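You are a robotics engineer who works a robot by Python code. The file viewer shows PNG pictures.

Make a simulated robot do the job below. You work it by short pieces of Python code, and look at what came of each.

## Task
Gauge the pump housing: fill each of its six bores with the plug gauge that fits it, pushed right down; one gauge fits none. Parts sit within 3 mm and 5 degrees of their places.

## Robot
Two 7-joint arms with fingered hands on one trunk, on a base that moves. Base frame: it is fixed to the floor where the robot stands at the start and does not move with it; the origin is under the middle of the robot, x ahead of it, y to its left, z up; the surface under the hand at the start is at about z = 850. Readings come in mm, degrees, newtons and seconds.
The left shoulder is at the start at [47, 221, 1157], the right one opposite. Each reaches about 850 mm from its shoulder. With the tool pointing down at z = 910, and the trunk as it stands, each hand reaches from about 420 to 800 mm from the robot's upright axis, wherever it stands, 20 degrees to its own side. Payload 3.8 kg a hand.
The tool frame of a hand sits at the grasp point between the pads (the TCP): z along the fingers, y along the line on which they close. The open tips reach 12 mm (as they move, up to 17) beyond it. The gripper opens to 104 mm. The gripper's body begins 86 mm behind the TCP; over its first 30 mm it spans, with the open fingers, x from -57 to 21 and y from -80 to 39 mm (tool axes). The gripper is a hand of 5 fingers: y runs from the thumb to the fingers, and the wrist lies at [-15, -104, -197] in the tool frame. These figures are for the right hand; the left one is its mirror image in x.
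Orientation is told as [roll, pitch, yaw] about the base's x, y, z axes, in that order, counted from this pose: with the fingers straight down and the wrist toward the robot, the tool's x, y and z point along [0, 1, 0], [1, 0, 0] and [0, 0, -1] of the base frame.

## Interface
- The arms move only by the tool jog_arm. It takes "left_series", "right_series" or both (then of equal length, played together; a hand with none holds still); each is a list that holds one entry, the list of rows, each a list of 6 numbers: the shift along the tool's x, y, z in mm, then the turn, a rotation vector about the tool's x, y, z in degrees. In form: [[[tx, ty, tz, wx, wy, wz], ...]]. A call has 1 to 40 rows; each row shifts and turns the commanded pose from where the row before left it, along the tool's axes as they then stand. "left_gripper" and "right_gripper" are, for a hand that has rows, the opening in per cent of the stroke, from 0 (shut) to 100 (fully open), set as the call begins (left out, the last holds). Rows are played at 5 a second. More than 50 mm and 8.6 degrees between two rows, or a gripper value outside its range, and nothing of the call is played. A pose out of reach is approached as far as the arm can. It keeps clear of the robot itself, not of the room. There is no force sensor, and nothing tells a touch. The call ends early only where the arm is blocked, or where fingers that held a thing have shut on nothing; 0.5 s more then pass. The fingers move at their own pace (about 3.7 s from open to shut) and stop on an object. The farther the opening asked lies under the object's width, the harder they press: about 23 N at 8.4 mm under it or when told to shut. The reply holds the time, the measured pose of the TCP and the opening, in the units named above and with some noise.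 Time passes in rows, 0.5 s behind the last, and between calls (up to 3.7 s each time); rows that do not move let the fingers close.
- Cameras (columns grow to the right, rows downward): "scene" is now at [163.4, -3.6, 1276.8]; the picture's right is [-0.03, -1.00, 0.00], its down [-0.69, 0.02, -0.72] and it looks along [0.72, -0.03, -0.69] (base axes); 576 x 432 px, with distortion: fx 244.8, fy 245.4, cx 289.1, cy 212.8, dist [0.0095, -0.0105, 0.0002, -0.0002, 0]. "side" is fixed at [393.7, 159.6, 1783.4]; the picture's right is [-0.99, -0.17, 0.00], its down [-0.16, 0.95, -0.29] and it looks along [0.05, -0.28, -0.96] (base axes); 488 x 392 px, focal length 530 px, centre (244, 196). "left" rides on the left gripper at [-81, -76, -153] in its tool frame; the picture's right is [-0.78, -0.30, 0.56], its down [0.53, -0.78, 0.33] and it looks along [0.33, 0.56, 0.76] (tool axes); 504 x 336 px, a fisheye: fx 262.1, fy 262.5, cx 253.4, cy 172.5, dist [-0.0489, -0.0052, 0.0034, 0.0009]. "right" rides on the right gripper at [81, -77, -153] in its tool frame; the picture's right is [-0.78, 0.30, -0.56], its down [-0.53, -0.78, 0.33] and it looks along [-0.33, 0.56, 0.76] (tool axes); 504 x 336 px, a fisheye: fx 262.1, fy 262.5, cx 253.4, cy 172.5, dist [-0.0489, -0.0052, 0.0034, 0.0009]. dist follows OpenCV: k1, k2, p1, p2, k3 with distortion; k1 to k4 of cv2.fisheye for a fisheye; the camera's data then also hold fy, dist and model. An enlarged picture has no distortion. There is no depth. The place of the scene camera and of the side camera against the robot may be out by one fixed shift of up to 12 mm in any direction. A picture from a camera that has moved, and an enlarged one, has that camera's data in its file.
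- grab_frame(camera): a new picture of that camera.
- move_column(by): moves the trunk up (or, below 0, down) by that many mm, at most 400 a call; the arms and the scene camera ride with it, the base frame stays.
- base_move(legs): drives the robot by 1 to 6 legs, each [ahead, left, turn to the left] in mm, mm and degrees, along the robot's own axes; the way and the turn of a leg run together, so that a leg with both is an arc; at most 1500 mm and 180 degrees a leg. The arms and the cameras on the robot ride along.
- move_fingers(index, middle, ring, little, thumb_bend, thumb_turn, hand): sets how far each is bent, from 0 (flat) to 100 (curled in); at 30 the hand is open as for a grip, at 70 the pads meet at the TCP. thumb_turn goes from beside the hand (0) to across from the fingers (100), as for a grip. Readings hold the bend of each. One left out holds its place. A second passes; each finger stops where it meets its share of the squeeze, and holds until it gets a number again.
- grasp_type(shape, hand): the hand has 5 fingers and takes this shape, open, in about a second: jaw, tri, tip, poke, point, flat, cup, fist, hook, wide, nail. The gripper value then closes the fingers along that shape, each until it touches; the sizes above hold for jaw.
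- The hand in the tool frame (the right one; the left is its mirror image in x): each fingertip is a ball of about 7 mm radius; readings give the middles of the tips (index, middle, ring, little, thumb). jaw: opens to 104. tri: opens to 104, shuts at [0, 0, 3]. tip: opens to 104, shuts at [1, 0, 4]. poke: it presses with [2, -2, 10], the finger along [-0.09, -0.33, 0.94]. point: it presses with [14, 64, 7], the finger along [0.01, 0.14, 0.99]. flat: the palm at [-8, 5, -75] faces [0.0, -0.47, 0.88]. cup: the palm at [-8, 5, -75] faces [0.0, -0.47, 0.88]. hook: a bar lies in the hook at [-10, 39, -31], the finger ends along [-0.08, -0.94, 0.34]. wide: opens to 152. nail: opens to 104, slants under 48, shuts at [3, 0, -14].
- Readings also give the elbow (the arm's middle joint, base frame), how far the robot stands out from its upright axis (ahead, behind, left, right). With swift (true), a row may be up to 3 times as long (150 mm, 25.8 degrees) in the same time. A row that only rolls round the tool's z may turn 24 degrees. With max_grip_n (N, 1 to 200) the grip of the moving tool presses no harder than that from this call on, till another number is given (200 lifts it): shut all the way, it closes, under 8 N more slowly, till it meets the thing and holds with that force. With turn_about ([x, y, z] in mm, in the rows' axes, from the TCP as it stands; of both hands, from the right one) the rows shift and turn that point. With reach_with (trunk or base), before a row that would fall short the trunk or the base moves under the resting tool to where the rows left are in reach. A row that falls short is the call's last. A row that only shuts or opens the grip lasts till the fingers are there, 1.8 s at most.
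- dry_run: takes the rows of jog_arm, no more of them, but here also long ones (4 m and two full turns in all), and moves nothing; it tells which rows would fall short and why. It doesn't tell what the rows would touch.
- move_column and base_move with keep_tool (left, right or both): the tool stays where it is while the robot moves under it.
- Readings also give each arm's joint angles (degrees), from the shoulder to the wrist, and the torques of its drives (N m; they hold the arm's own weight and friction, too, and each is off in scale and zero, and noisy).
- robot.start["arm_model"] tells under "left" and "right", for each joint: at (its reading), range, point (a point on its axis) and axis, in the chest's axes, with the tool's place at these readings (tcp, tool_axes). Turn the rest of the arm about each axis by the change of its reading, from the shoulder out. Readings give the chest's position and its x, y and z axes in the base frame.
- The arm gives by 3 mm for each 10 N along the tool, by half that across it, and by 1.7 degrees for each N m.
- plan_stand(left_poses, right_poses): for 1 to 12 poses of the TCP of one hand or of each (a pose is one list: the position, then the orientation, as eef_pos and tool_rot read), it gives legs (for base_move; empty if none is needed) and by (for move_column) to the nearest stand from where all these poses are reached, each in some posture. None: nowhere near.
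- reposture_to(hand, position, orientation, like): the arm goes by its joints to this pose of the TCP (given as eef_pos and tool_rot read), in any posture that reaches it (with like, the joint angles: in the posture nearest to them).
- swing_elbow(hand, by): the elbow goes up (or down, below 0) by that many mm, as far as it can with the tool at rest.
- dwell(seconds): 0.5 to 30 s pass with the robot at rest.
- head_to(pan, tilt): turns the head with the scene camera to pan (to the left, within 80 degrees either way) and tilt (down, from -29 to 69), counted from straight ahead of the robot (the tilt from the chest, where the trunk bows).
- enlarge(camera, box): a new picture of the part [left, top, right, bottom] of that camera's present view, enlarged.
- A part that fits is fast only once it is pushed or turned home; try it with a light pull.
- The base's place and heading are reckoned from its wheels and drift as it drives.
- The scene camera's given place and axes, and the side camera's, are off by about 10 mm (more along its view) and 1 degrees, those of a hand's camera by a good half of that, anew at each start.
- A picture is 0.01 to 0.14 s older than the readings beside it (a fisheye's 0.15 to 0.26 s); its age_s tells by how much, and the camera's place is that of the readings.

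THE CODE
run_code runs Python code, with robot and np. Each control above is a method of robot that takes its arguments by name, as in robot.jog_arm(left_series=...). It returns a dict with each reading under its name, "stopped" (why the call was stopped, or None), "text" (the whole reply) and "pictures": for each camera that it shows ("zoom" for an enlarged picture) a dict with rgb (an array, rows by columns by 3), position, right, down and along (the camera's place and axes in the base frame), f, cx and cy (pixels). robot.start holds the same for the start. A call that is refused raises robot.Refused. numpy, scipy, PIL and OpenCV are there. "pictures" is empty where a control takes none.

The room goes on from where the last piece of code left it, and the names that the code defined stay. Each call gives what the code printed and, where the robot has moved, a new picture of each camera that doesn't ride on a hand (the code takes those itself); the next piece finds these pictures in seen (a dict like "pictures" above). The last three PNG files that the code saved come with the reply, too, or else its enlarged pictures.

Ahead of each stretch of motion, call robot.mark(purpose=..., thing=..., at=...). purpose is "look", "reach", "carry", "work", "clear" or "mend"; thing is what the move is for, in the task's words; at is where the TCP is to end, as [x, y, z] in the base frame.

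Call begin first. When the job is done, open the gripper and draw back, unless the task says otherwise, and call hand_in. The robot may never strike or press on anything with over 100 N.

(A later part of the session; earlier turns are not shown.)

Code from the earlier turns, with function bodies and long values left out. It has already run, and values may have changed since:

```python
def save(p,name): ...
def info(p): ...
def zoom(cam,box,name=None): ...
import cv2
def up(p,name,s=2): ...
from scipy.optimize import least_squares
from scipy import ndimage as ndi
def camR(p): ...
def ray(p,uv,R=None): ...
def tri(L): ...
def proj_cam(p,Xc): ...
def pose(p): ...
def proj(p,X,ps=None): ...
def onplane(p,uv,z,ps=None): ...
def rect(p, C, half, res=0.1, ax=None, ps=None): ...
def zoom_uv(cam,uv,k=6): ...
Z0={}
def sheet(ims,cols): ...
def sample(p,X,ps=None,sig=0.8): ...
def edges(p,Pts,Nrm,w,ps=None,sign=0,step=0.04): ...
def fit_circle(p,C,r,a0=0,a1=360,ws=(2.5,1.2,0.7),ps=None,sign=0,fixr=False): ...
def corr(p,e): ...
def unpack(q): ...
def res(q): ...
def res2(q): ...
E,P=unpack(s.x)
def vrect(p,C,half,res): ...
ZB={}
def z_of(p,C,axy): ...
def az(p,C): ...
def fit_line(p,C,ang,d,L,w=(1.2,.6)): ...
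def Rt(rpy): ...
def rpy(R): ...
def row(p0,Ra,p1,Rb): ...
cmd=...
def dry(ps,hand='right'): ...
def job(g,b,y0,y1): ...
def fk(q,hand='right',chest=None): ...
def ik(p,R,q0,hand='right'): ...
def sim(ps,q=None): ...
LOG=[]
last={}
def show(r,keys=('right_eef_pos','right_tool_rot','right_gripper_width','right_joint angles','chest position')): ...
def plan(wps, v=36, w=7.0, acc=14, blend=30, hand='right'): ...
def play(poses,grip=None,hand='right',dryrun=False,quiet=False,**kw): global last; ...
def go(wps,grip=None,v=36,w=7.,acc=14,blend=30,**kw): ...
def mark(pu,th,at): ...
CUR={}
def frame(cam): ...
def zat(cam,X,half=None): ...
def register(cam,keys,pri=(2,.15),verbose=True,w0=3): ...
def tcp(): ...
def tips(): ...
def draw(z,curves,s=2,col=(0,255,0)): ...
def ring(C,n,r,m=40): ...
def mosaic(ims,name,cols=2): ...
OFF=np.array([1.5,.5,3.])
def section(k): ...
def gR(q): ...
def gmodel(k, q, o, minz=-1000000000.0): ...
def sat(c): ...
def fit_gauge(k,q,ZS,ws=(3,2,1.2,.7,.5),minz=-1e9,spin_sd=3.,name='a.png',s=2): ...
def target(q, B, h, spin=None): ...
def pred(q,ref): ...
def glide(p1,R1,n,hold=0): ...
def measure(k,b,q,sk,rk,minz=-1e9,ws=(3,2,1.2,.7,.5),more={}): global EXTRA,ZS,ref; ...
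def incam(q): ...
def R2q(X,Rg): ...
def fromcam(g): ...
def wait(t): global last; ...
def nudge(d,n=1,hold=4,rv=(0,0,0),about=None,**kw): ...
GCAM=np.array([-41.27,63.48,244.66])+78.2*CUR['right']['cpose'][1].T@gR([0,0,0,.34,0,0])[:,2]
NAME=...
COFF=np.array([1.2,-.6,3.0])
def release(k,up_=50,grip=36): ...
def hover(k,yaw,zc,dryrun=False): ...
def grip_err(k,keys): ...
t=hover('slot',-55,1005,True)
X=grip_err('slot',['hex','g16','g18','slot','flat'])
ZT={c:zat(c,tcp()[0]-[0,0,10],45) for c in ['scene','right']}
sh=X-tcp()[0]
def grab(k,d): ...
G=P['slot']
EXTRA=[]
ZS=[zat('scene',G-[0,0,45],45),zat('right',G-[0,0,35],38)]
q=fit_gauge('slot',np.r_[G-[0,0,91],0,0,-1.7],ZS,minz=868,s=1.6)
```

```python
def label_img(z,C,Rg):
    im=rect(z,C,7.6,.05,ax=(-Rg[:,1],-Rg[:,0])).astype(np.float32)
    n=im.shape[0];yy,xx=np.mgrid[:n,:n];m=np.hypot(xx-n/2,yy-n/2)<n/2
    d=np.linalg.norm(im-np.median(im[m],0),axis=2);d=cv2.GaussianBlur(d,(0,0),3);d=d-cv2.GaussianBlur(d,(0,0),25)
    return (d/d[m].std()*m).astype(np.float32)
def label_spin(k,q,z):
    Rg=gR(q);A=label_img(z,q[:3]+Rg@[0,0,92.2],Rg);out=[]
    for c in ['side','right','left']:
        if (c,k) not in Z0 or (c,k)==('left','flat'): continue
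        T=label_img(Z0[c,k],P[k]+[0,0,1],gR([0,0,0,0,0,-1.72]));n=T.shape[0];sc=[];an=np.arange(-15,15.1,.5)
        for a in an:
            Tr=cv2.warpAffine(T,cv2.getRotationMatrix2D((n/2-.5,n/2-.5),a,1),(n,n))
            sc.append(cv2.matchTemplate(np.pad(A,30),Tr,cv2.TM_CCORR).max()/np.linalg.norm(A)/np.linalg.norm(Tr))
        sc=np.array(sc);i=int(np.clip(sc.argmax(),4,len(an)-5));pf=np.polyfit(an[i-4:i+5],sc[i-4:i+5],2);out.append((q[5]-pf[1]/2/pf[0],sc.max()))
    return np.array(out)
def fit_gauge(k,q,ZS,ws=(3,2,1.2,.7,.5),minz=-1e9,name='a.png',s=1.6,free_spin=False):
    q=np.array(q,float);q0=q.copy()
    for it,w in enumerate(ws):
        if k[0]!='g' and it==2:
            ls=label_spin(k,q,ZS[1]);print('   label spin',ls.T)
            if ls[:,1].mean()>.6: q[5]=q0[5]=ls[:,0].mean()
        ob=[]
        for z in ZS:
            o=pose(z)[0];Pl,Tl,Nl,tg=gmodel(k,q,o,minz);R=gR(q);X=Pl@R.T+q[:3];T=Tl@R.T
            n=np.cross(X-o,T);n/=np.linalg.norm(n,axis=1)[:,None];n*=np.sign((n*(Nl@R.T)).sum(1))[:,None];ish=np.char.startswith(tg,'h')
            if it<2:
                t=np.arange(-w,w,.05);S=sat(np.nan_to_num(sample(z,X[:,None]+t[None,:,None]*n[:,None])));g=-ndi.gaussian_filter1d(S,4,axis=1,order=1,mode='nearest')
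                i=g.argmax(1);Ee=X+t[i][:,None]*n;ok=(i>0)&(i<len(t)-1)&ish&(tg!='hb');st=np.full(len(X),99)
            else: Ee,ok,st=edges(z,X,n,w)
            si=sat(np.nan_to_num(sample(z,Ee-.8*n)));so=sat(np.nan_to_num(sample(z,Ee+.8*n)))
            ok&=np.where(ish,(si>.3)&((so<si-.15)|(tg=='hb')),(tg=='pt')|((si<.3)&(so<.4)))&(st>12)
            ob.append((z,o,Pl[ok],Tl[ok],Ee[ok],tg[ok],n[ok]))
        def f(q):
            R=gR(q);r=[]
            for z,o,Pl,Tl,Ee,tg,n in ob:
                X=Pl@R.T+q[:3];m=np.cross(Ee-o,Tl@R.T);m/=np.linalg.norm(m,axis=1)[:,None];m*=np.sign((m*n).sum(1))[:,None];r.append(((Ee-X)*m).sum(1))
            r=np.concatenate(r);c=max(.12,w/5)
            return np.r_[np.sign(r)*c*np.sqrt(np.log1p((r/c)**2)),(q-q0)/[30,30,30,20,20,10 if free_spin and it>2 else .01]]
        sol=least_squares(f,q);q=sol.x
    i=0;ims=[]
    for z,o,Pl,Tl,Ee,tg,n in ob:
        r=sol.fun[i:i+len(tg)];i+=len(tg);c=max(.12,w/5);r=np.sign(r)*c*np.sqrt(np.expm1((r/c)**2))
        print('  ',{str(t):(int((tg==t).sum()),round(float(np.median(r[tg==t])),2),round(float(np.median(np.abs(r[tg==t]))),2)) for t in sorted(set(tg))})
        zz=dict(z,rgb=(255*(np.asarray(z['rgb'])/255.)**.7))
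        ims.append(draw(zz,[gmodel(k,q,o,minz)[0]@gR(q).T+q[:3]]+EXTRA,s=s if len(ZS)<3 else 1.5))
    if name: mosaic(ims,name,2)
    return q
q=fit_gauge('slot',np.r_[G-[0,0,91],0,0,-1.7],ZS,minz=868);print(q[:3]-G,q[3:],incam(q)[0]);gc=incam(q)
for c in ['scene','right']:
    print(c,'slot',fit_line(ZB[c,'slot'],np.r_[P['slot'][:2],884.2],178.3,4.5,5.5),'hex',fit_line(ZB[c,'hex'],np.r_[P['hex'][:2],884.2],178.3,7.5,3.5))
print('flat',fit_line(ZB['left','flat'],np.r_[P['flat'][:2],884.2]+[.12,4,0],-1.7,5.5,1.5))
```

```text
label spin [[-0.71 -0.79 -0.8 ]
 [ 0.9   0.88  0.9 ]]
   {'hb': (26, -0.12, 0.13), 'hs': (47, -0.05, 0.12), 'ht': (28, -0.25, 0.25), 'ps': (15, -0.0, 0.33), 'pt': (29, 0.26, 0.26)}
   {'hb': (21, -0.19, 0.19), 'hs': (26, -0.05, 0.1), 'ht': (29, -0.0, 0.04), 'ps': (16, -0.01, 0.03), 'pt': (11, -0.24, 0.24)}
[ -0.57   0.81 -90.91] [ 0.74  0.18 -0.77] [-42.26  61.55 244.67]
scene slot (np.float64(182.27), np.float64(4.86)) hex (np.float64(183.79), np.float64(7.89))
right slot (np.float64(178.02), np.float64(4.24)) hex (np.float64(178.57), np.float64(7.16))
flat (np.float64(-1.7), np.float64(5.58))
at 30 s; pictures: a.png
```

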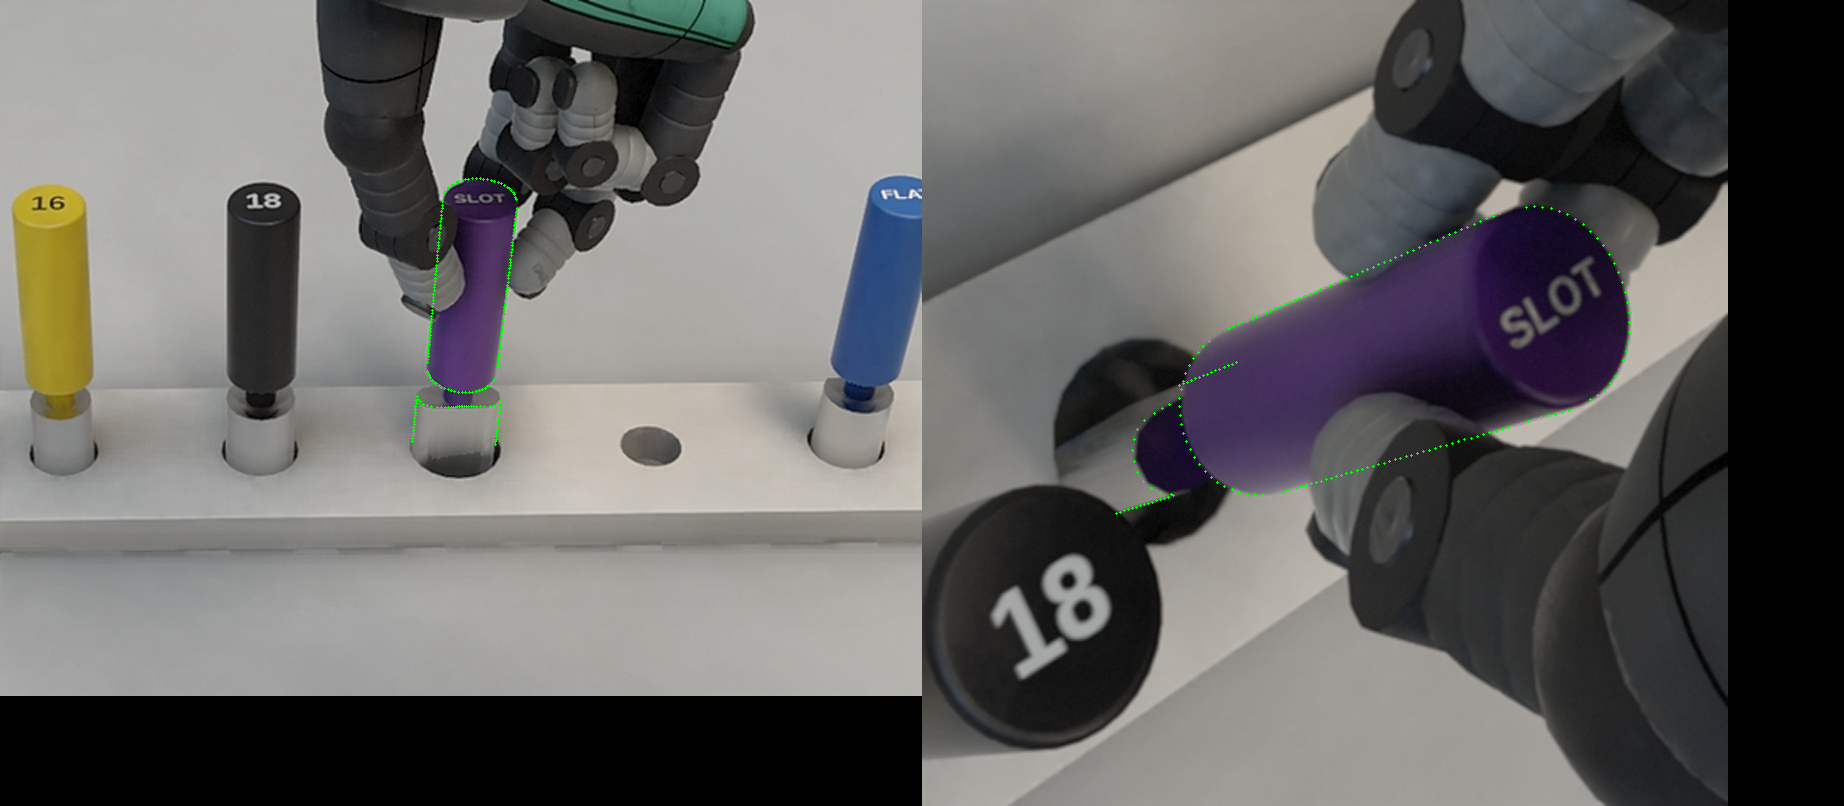

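```python
SPIN={'slot':53.25,'flat':118.25,'hex':13.25}
def ctarget(q,B,h,spin):
    p,R=cmd['right'];Rd=gR(np.r_[0,0,0,0,0,spin])@gR(q).T
    return B+[0,0,h]+Rd@(p+OFF-q[:3])-OFF,Rd@R
def cpred(q,c0):
    p,R=cmd['right'];Rd=R@c0[1].T;return R2q(p+OFF+Rd@(q[:3]-OFF-c0[0]),Rd@gR(q))
def carry(k,b,q,spin,lift=80,h=5,via=[],bias=(0,0,0)):
    c0=cmd['right'];p,R=c0;H,RH=ctarget(q,P[b]+np.array(bias),h,spin)
    ps=plan([(p+[0,0,lift],rpy(R))]+via+[(np.r_[H[:2],max(p[2]+lift,H[2]+25)],rpy(RH)),(H,rpy(RH))],v=32,acc=8,blend=[35]+[40]*len(via)+[25]);ps+=[ps[-1]]*4
    t=play(ps,dryrun=True)
    if not t.startswith('every'): raise Exception(t)
    mark('carry',NAME[k],H);play(ps);print(last['right_fingertips']);return cpred(q,c0)
B=P['NM']
q=carry('slot','NM',q,SPIN['slot'])
SK,RK=['FL','FR','NL','NM','NR'],['NM','FL','FM','g12','hex','g16','g18']
q=measure('slot','NM',q,SK,RK);print(incam(q)[0]);up(CUR['right'],'b.png')
```

```text
rows 19 cmd [397.84 -38.99 970.24] [-0.28 -0.71 -0.98]
t 34.1 stopped None | eef_pos [395.9, -39.7, 969.0] | tool_rot [-0.5, -0.5, -1.2] | gripper_width 7.1 | joint angles [96.6, 38.6, -87.5, 134.4, -126.6, 96.0, -86.0] | chest position [8.2, 0.5, 1160.9]
[[11.5, 15.0, 5.7], [-10.7, 8.3, 2.9], [-25.0, -4.3, -65.8], [-37.3, -4.9, -69.9], [0.2, -7.0, 1.0]]
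scene reg [-0.13  0.06  0.14  0.   -0.01  0.  ] {'FL': 0.01, 'NL': 0.03, 'NM': 0.03, 'NR': 0.02}
right reg [ 0.28  0.8  -1.72  0.14 -0.08 -0.02] {'NM': 0.05, 'FL': 0.05, 'FM': 0.05, 'g12': 0.07, 'hex': 0.06, 'g16': 0.02, 'g18': 0.03}
   label spin [[59.18 59.19 59.12]
 [ 0.87  0.81  0.77]]
   {'hb': (26, -0.07, 0.08), 'hs': (34, -0.08, 0.1), 'pb': (29, -0.09, 0.11), 'ps': (49, 0.08, 0.08), 'pt': (28, 0.2, 0.24)}
   {'hb': (24, -0.02, 0.04), 'hs': (54, -0.02, 0.02), 'ht': (29, -0.11, 0.12), 'pb': (10, -0.05, 0.05), 'ps': (39, 0.02, 0.03), 'pt': (10, 0.07, 0.07)}
tip-bore [-5.94  1.8   4.26] tilt,spin [-1.74  6.66 59.17] tip in tool [ 1.15 -3.9  76.16] meas-cmd [-1.94 -0.71 -1.24]
[-42.5   64.45 240.52]
at 34 s; pictures: scene, side, a.png, b.png
```

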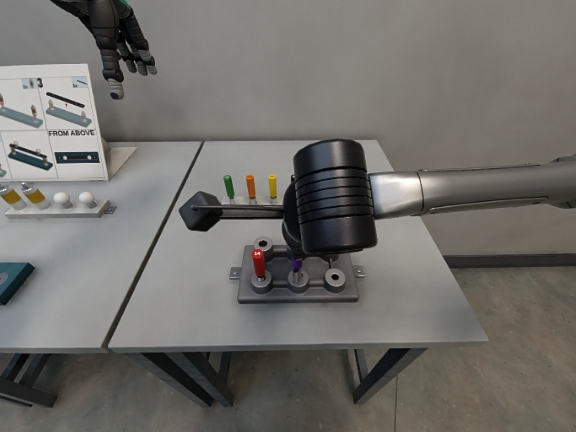

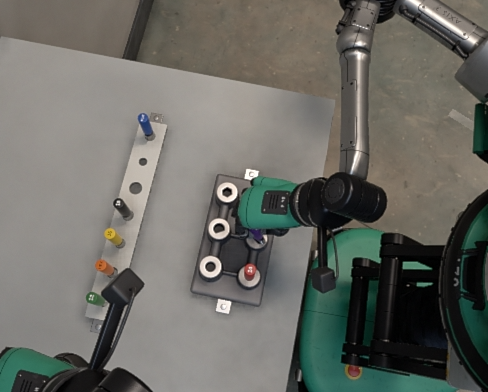

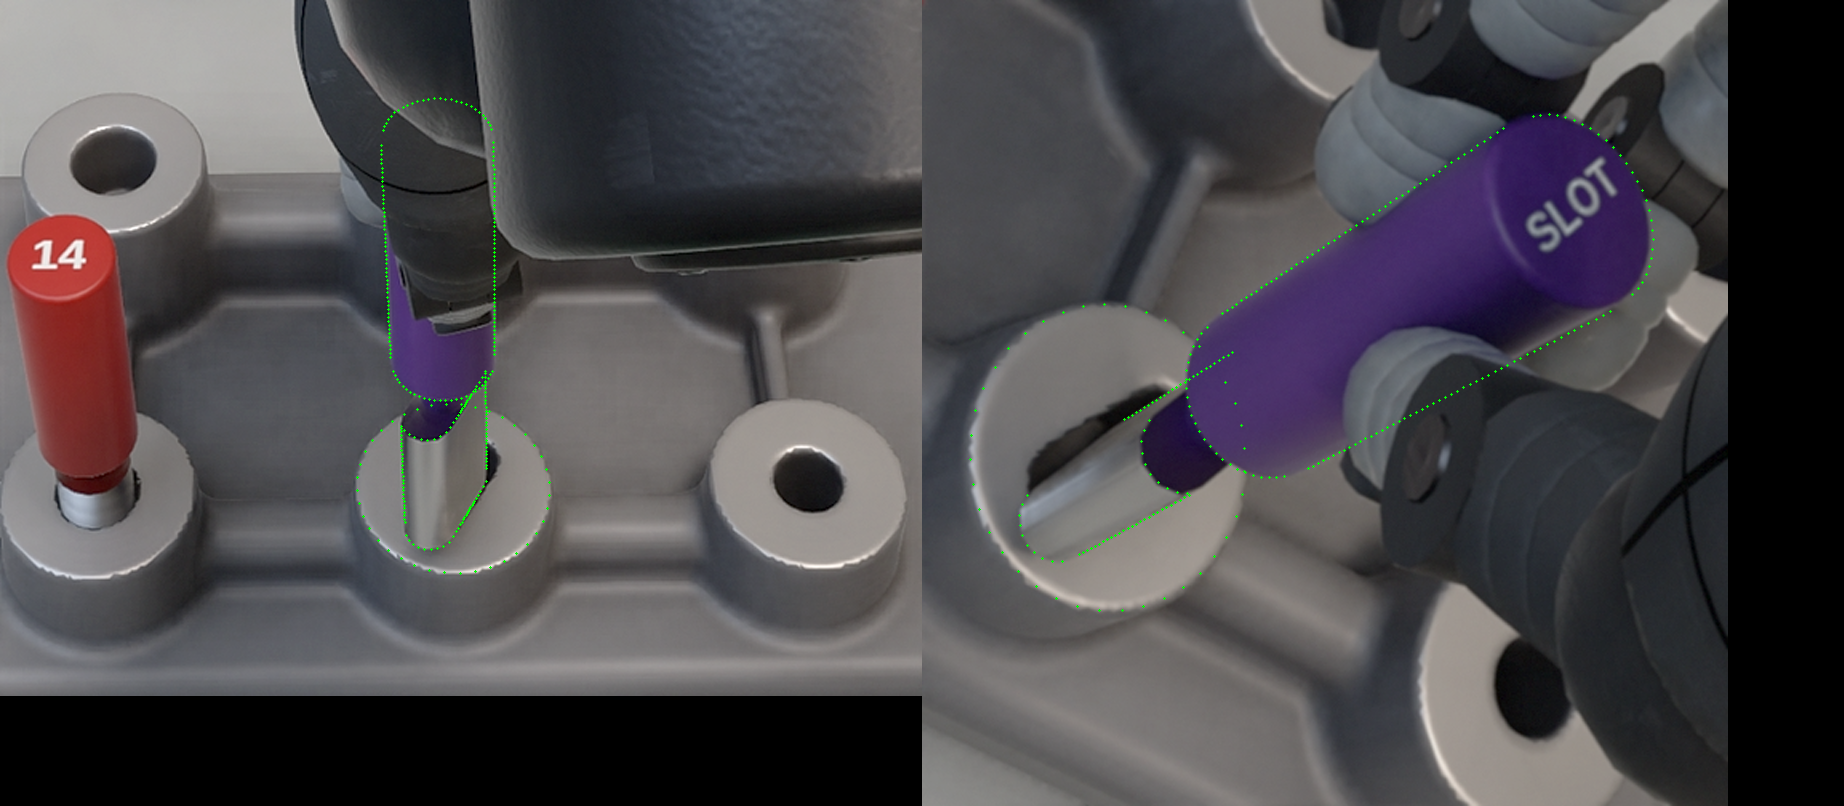

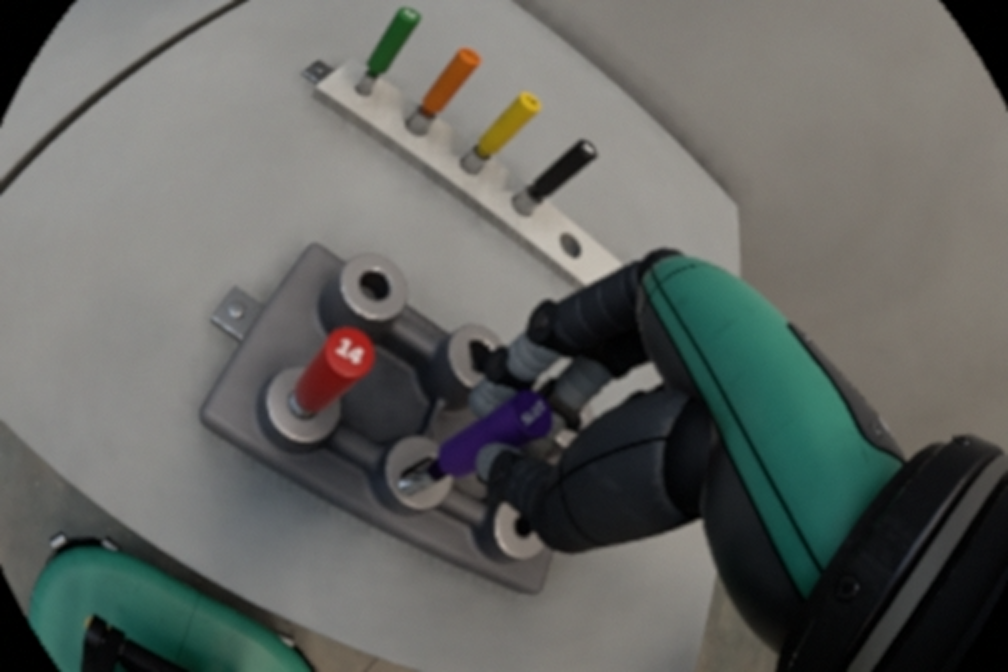

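```python
def correct(k,b,q,h,n=2,hold=4,spin=None,bias=(0,0,0),**kw):
    c0=cmd['right'];ps=glide(*ctarget(q,P[b]+np.array(bias),h,SPIN.get(k,q[5]) if spin is None else spin),n,hold)
    t=play(ps,dryrun=True)
    if not t.startswith('every'): raise Exception(t)
    play(ps,**kw);print(last['right_fingertips'],last['right_joint torques']);return cpred(q,c0)
def measure(k,b,q,RK,others,minz=-1e9,ws=(3,2,1.2,.7,.5),usecam=True):
    global EXTRA,ZS,gc
    B=P[b];register('right',RK)
    if usecam: q=fromcam(gc)
    C=q[:3]+[0,0,38];ZS=[]
    for c,ks in others.items(): register(c,ks);ZS.append(zat(c,C,42))
    ZS.insert(1,zat('right',C+[0,0,8],38))
    EXTRA=[ring(B,np.array([0,0,1.]),17.85)]
    q=fit_gauge(k,q,ZS,ws=ws,minz=minz);gc=incam(q)
    print('tip-bore',q[:3]-B,'tilt,spin',q[3:],'in cam',gc[0],'meas-cmd',tcp()[0]-cmd['right'][0]);return q
gc=incam(q)
q=correct('slot','NM',q,4,n=3,hold=4,max_grip_n=12)
OT={'side':['FL','FM','FR','hex','g16','g18','flat'],'scene':['FL','NL','NM','NR'],'left':['FL','g12','hex','g16','g18']}
q=measure('slot','NM',q,RK,OT)
```

```text
rows 7 cmd [394.55 -42.72 970.03] [ 1.58 -7.34 -7.03]
t 35.6 stopped None | eef_pos [394.2, -42.8, 969.6] | tool_rot [1.7, -7.2, -7.0] | gripper_width 7.7 | joint angles [96.2, 37.7, -90.1, 138.5, -134.5, 101.1, -76.2] | chest position [8.2, 0.6, 1160.9]
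[[11.1, 15.2, 5.2], [-9.7, 5.1, 1.5], [-25.0, -4.3, -65.8], [-37.3, -4.9, -69.9], [-4.5, -8.0, 1.8]] [13.61, -1.37, 7.03, 0.08, -0.79, 0.14, 0.16]
right reg [ 0.56 -0.1   0.29  0.23 -0.17  0.03] {'NM': 0.06, 'FL': 0.06, 'FM': 0.06, 'g12': 0.06, 'hex': 0.03, 'g16': 0.02, 'g18': 0.06}
side reg [-0.29 -0.33 -0.19  0.02 -0.02  0.01] {'FL': 0.06, 'FM': 0.09, 'FR': 0.08, 'hex': 0.04, 'g16': 0.01, 'g18': 0.08, 'flat': 0.01}
scene reg [-0.28  0.14  1.38  0.02  0.07 -0.07] {'FL': 0.09, 'NL': 0.05, 'NM': 0.19, 'NR': 0.14}
left reg [-0.19  0.16 -0.13 -0.02 -0.04  0.01] {'FL': 0.03, 'g12': 0.03, 'hex': 0.06, 'g16': 0.07, 'g18': 0.04}
   label spin [[43.72 45.69 44.15]
 [ 0.81  0.82  0.81]]
   {'hb': (17, -0.04, 0.18), 'hs': (54, -0.08, 0.1), 'ht': (6, 0.06, 0.08), 'pb': (21, -0.09, 0.13), 'ps': (54, -0.01, 0.11), 'pt': (16, 0.18, 0.25)}
   {'hb': (23, 0.08, 0.27), 'hs': (59, -0.26, 0.26), 'ht': (28, -0.11, 0.15), 'pb': (10, -0.12, 0.12), 'ps': (23, 0.12, 0.12), 'pt': (10, 0.02, 0.27)}
   {'pb': (25, -0.04, 0.17), 'ps': (28, -0.26, 0.32), 'pt': (19, -0.11, 0.27)}
   {'hb': (22, -0.36, 0.36), 'hs': (2, -0.3, 0.3), 'pb': (14, -0.35, 0.35), 'ps': (53, -0.23, 0.26), 'pt': (26, -0.24, 0.25)}
tip-bore [ 1.22 -2.12  4.02] tilt,spin [-2.86 -1.01 44.52] in cam [-41.07  65.15 242.55] meas-cmd [-0.35 -0.08 -0.43]
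at 36 s; pictures: scene, side, a.png
```

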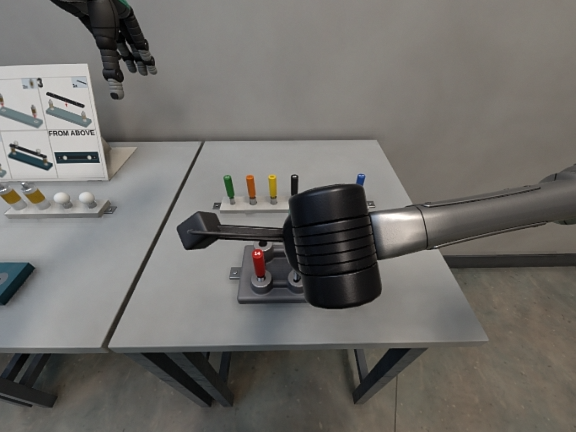

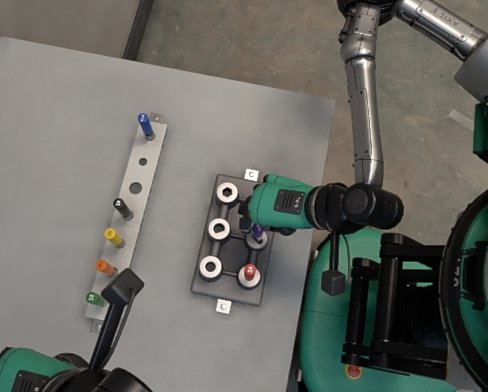

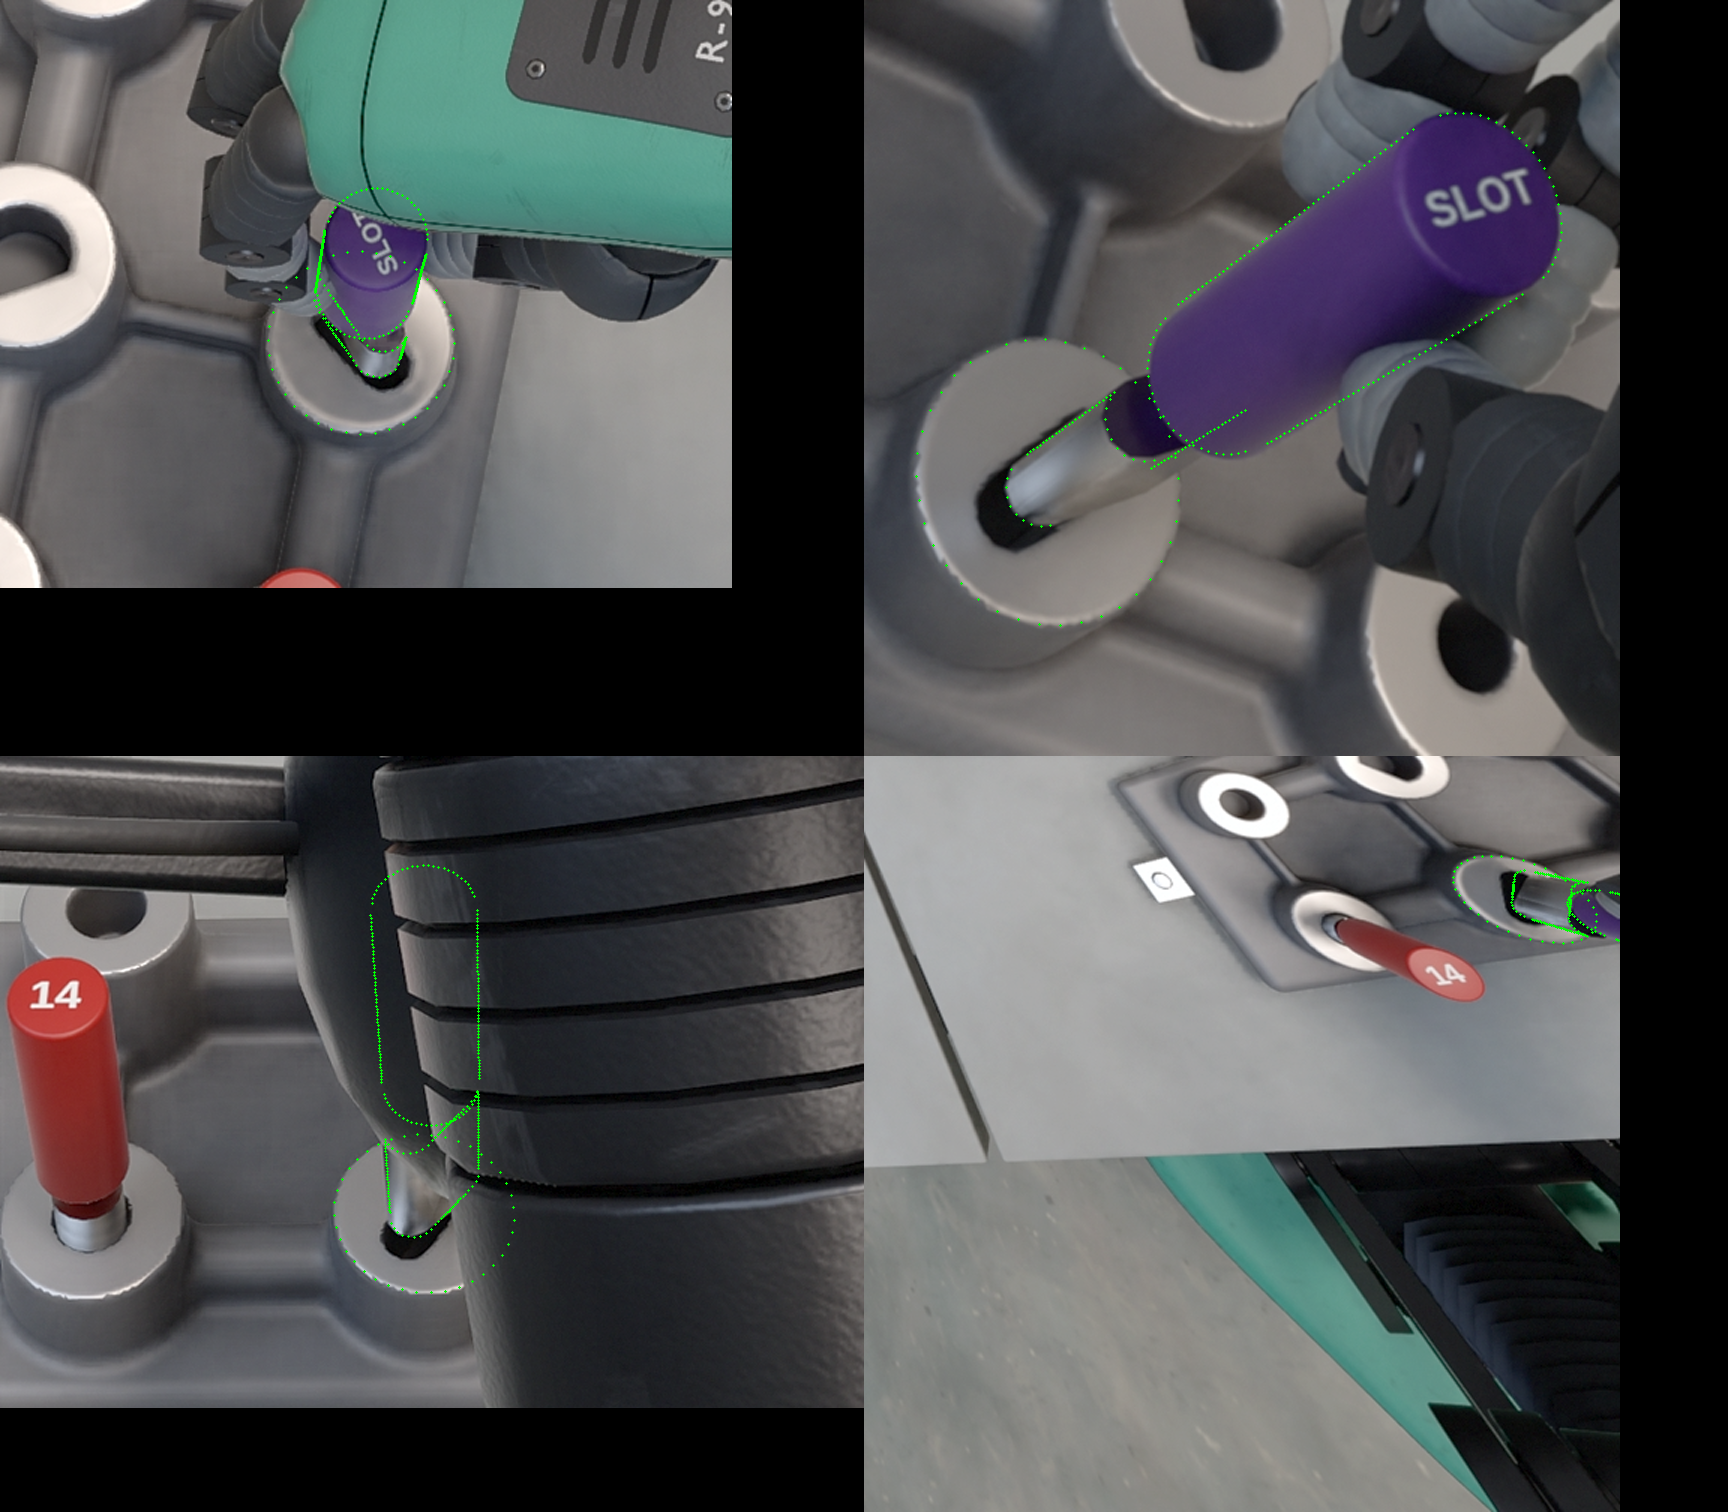

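```python
print(last['text'])
for c,l in LOG[-4:]: print(l['right_bend'],l['right_fingertips'])
q=measure('slot','NM',q,RK,OT)
Rg=gR(q)
mosaic([rect(ZS[1],q[:3]+Rg@[0,0,92.2],10,.05,ax=(-Rg[:,1],-Rg[:,0])),rect(ZS[0],q[:3]+Rg@[0,0,92.2],10,.05,ax=(-Rg[:,1],-Rg[:,0])),rect(Z0['side','slot'],P['slot']+[0,0,1],10,.05)],'b.png',3)
up(zat('right',q[:3]+[0,0,75],40),'c.png')
```

```text
clock: 35.6
left_eef_pos: [587.9, 200.6, 1164.3]
left_tool_rot: [0.0, 0.0, 0.0]
left_gripper_width: 103.5
left_shape: jaw
left_bend: [30.0, 30.0, 30.0, 30.0, 30.0, 97.0]
left_fingertips: [[-6.0, 58.3, 3.5], [11.1, 58.5, 3.6], [27.7, 59.8, -0.2], [43.4, 57.1, -19.1], [-0.3, -59.2, 2.0]]
left_joint angles: [87.5, 34.6, -39.4, 90.3, 51.5, -105.4, 33.0]
left_joint torques: [12.64, -0.47, 4.57, 2.37, -0.37, 0.88, 0.01]
left_elbow: [295.6, 371.1, 1137.9]
right_eef_pos: [394.2, -42.8, 969.6]
right_tool_rot: [1.7, -7.2, -7.0]
right_gripper_width: 7.7
right_shape: tri
right_bend: [63.0, 71.0, 100.0, 100.0, 67.0, 100.0]
right_fingertips: [[11.1, 15.2, 5.2], [-9.7, 5.1, 1.5], [-25.0, -4.3, -65.8], [-37.3, -4.9, -69.9], [-4.5, -8.0, 1.8]]
right_joint angles: [96.2, 37.7, -90.1, 138.5, -134.5, 101.1, -76.2]
right_joint torques: [13.61, -1.37, 7.03, 0.08, -0.79, 0.14, 0.16]
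right_elbow: [296.3, -374.6, 1151.7]
right joints allow a turn about the tool's z of: [270.0, -70.0]
trunk travel left (down, up): [-234.0, 222.0]
robot x, y, heading: [-0.1, 1.0, -0.2]
stands out: [663.0, 330.0, 451.0, 432.0]
chest position: [8.2, 0.6, 1160.9]
chest axes: [[0.9915, 0.0, -0.1302], [0.0, 1.0, -0.0001], [0.1302, 0.0001, 0.9915]]
head pan, tilt: [-1.9, 36.2]
[57.0, 58.0, 95.0, 96.0, 58.0, 100.0] [[8.3, 24.2, 3.7], [-7.7, 22.7, 4.4], [-24.8, -7.9, -55.4], [-36.5, -7.8, -61.7], [0.1, -23.4, 3.1]]
[67.0, 67.0, 100.0, 100.0, 66.0, 100.0] [[8.9, 9.8, 3.6], [-8.6, 10.7, 3.5], [-25.1, -6.8, -62.6], [-37.6, -6.0, -67.9], [-0.6, -12.9, 2.0]]
[63.0, 70.0, 100.0, 100.0, 67.0, 100.0] [[11.5, 15.0, 5.7], [-10.7, 8.3, 2.9], [-25.0, -4.3, -65.8], [-37.3, -4.9, -69.9], [0.2, -7.0, 1.0]]
[63.0, 71.0, 100.0, 100.0, 67.0, 100.0] [[11.1, 15.2, 5.2], [-9.7, 5.1, 1.5], [-25.0, -4.3, -65.8], [-37.3, -4.9, -69.9], [-4.5, -8.0, 1.8]]
right reg [ 0.56 -0.09  0.29  0.23 -0.17  0.03] {'NM': 0.06, 'FL': 0.06, 'FM': 0.06, 'g12': 0.07, 'hex': 0.04, 'g16': 0.03, 'g18': 0.06}
side reg [-0.33 -0.4  -0.17  0.02 -0.02  0.01] {'FL': 0.06, 'FM': 0.08, 'FR': 0.09, 'hex': 0.04, 'g16': 0.01, 'g18': 0.08, 'flat': 0.01}
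scene reg [-0.34 -0.16  2.29 -0.09  0.1   0.12] {'FL': 0.12, 'NL': 0.17, 'NM': 0.17}
left reg [-0.21  0.15 -0.13 -0.02 -0.05  0.01] {'FL': 0.03, 'g12': 0.03, 'hex': 0.07, 'g16': 0.08, 'g18': 0.04}
   label spin [[35.76 35.74 35.64]
 [ 0.81  0.8   0.8 ]]
   {'hb': (2, -0.26, 0.26), 'hs': (49, 0.06, 0.15), 'ht': (8, -0.61, 0.61), 'pb': (20, -0.01, 0.27), 'ps': (27, 0.16, 0.25), 'pt': (13, 0.2, 0.2)}
   {'hb': (4, -0.03, 0.3), 'hs': (56, -0.12, 0.14), 'ht': (28, -0.01, 0.11), 'pb': (15, -0.36, 0.36), 'ps': (41, -0.12, 0.27), 'pt': (20, 0.11, 0.27)}
   {'pb': (25, -0.2, 0.2), 'ps': (26, -0.11, 0.25), 'pt': (13, -0.01, 0.24)}
   {'hb': (8, 0.15, 0.2), 'pb': (20, -0.0, 0.19), 'ps': (15, -0.01, 0.12), 'pt': (15, -0.01, 0.19)}
tip-bore [-8.32  4.    4.09] tilt,spin [ 1.32  5.52 35.72] in cam [-47.17  70.04 234.36] meas-cmd [-0.35 -0.08 -0.43]
at 36 s; pictures: a.png, b.png, c.png
```

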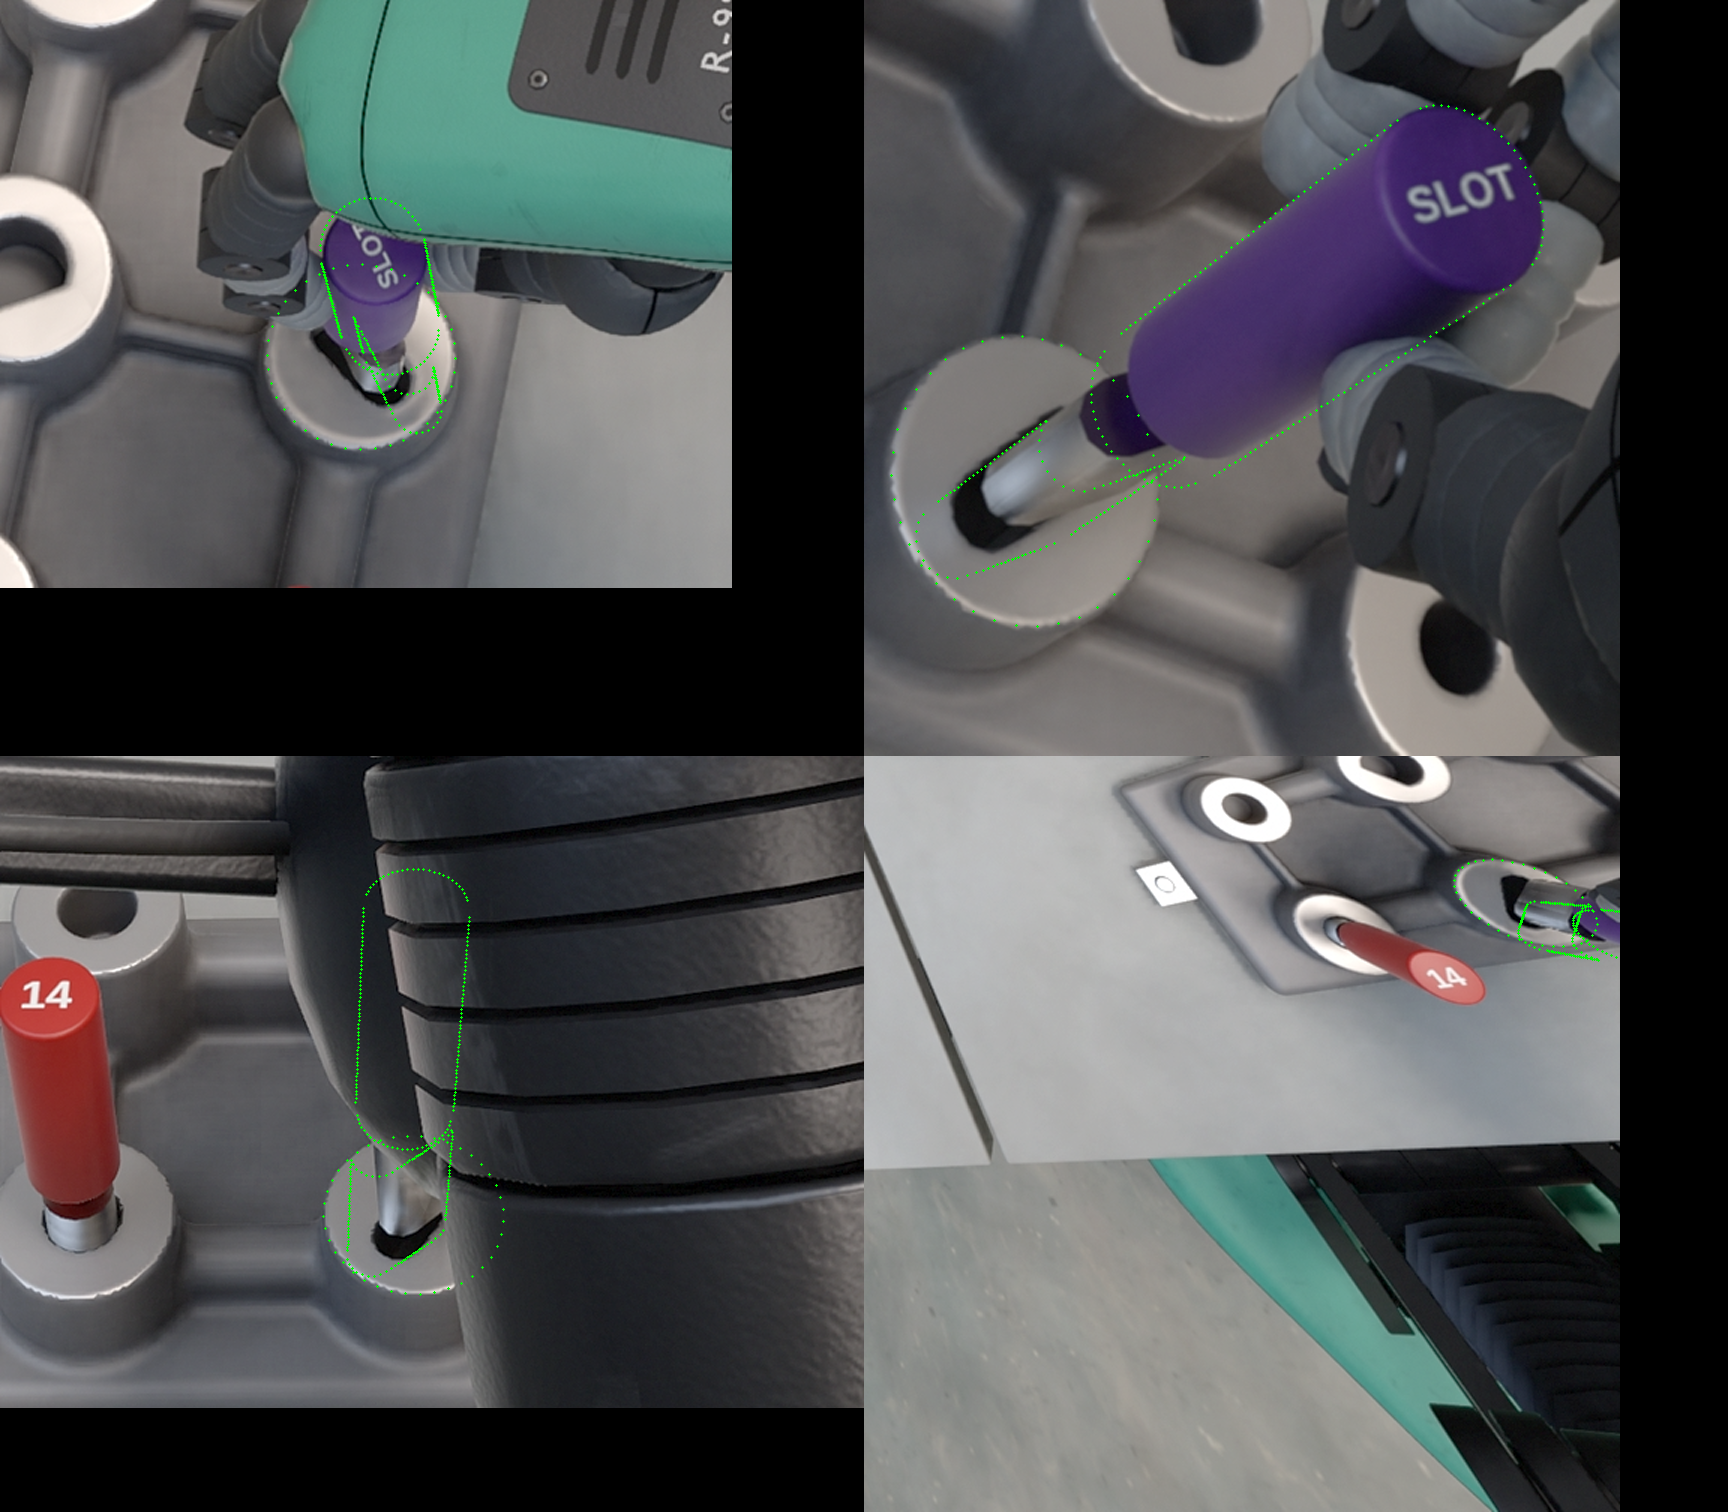

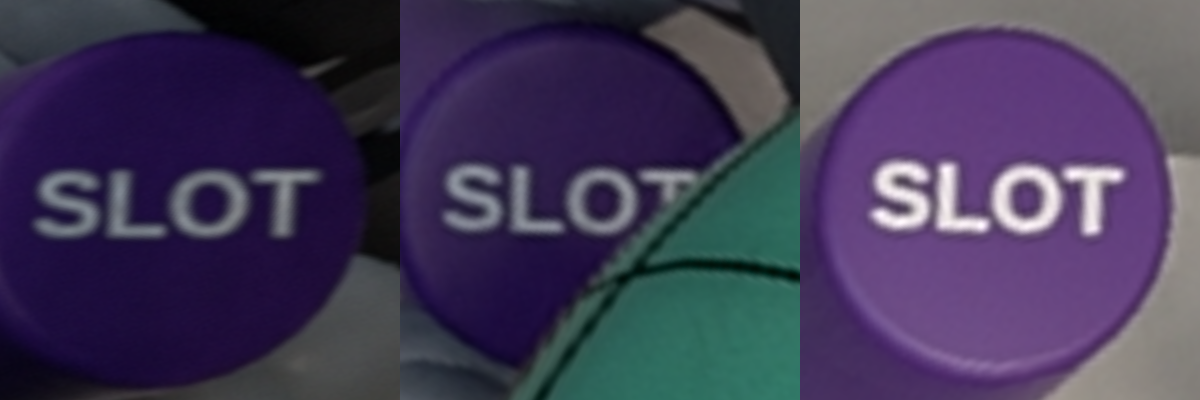

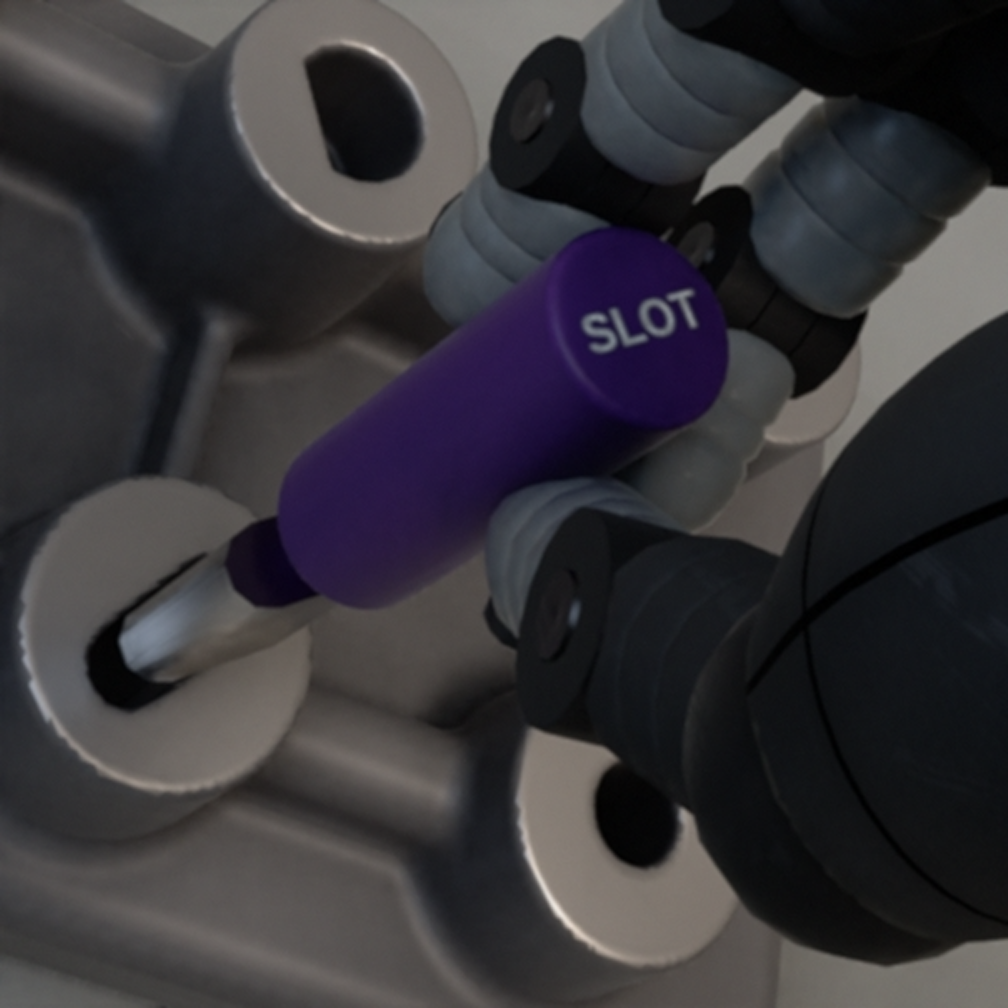

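```python
def fit_core(k,q,ZS,ws,minz,free_spin=False):
    q=np.array(q,float);q0=q.copy()
    for it,w in enumerate(ws):
        ob=[]
        for z in ZS:
            o=pose(z)[0];Pl,Tl,Nl,tg=gmodel(k,q,o,minz);R=gR(q);X=Pl@R.T+q[:3];T=Tl@R.T
            n=np.cross(X-o,T);n/=np.linalg.norm(n,axis=1)[:,None];n*=np.sign((n*(Nl@R.T)).sum(1))[:,None];ish=np.char.startswith(tg,'h')
            Ee,ok,st=edges(z,X,n,w,step=.05 if w<1.5 else .1)
            si=sat(np.nan_to_num(sample(z,Ee-.9*n)));so=sat(np.nan_to_num(sample(z,Ee+.9*n)))
            ok&=np.where(ish,(si>.28)&((so<si-.12)|(tg=='hb')),(tg=='pt')|((si<.3)&(so<.4)))&(st>np.where(ish,10,20))
            if w>=2: ok&=(tg!='hb')&(tg!='pt')
            ob.append((z,o,Pl[ok],Tl[ok],Ee[ok],tg[ok],n[ok]))
        def rr(q):
            R=gR(q);r=[]
            for z,o,Pl,Tl,Ee,tg,n in ob:
                X=Pl@R.T+q[:3];m=np.cross(Ee-o,Tl@R.T);m/=np.linalg.norm(m,axis=1)[:,None];m*=np.sign((m*n).sum(1))[:,None];r.append(((Ee-X)*m).sum(1))
            return np.concatenate(r)
        c=max(.12,w/5);qq=q.copy()
        def f(q):
            r=rr(q);return np.r_[np.sign(r)*c*np.sqrt(np.log1p((r/c)**2)),(q-qq)/[4,4,3,3,3,5 if free_spin and w<1 else .01]]
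        q=least_squares(f,q,max_nfev=15).x
    r=rr(q);return q,np.exp(-(r/.2)**2).sum(),ob,r
def fit_gauge(k,q,ZS,ws=None,minz=-1e9,name='a.png',s=1.6,free_spin=False):
    q=np.array(q,float)
    def spin(q):
        for _ in range(3):
            ls=label_spin(k,q,ZS[1]);d=np.median(ls[:,0])-q[5];q[5]+=np.clip(d,-15,15)
            if abs(d)<6:break
        return ls
    if k[0]!='g': spin(q)
    cands=[fit_core(k,q,ZS,w,minz) for w in [(1,.7,.5),(2,1.4,1,.7,.5),(3.5,3,2,1.4,1,.7,.5)]]
    q=max(cands,key=lambda c:c[1])[0]
    if k[0]!='g': print('   label spin',spin(q).T.ravel())
    q,sc,ob,r=fit_core(k,q,ZS,(.8,.5,.5),minz,free_spin);print('   scores',[round(c[1]) for c in cands],round(sc))
    i=0;ims=[]
    for z,o,Pl,Tl,Ee,tg,n in ob:
        ri=r[i:i+len(tg)];i+=len(tg)
        print('  ',{str(t):(int((tg==t).sum()),round(float(np.median(ri[tg==t])),2),round(float(np.median(np.abs(ri[tg==t]))),2)) for t in sorted(set(tg))})
        zz=dict(z,rgb=(255*(np.asarray(z['rgb'])/255.)**.7))
        ims.append(draw(zz,[gmodel(k,q,o,minz)[0]@gR(q).T+q[:3]]+EXTRA,s=s if len(ZS)<3 else 1.1))
    if name: mosaic(ims,name,min(len(ims),3))
    return q
qs=np.r_[B+[1.22,-2.12,4.02],-2.86,-1.01,37]
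q=fit_gauge('slot',qs,[ZS[0],ZS[1],ZS[3]]);print(q[:3]-B,q[3:]);gc=incam(q)
print([z['age_s'] for z in ZS])
for z in ZS[:2]:
    a=fit_core('slot',q,[z],(.8,.5),-1e9)[0];print(a[:3]-B,a[3:],label_spin('slot',a,z).T.ravel())
p,R=cmd['right'];Rg=gR(q)
print('axis at finger level in tool',(q[:3]+Rg@[0,0,74]-p-OFF)@R,'axis',Rg[:,2]@R)
```

```text
label spin [34.33 34.28 34.27  0.99  0.98  0.99]
   scores [313, 315, 315] 314
   {'hb': (17, 0.3, 0.3), 'hs': (66, -0.08, 0.1), 'ht': (7, 0.06, 0.06), 'pb': (17, 0.2, 0.24), 'ps': (33, 0.05, 0.06), 'pt': (16, 0.12, 0.13)}
   {'hb': (24, -0.0, 0.05), 'hs': (65, -0.05, 0.1), 'ht': (28, -0.05, 0.05), 'pb': (29, -0.05, 0.05), 'ps': (39, -0.05, 0.05), 'pt': (17, 0.05, 0.05)}
   {'hb': (22, -0.05, 0.17), 'pb': (29, -0.3, 0.3), 'ps': (54, -0.08, 0.15), 'pt': (29, 0.05, 0.15)}
[ 0.19 -2.87  4.01] [-3.4  -0.28 34.28]
[0.116, 0.187, 0.022, 0.173]
[ 0.35 -2.65  3.85] [-3.5  -0.35 34.28] [35.   34.96 34.97  0.92  0.89  0.91]
[ 0.33 -3.    3.82] [-3.43 -0.33 34.28] [34.35 34.25 34.28  0.99  0.98  0.99]
axis at finger level in tool [3.63 2.97 4.12] axis [ 0.09  0.12 -0.99]
at 36 s; pictures: a.png
```

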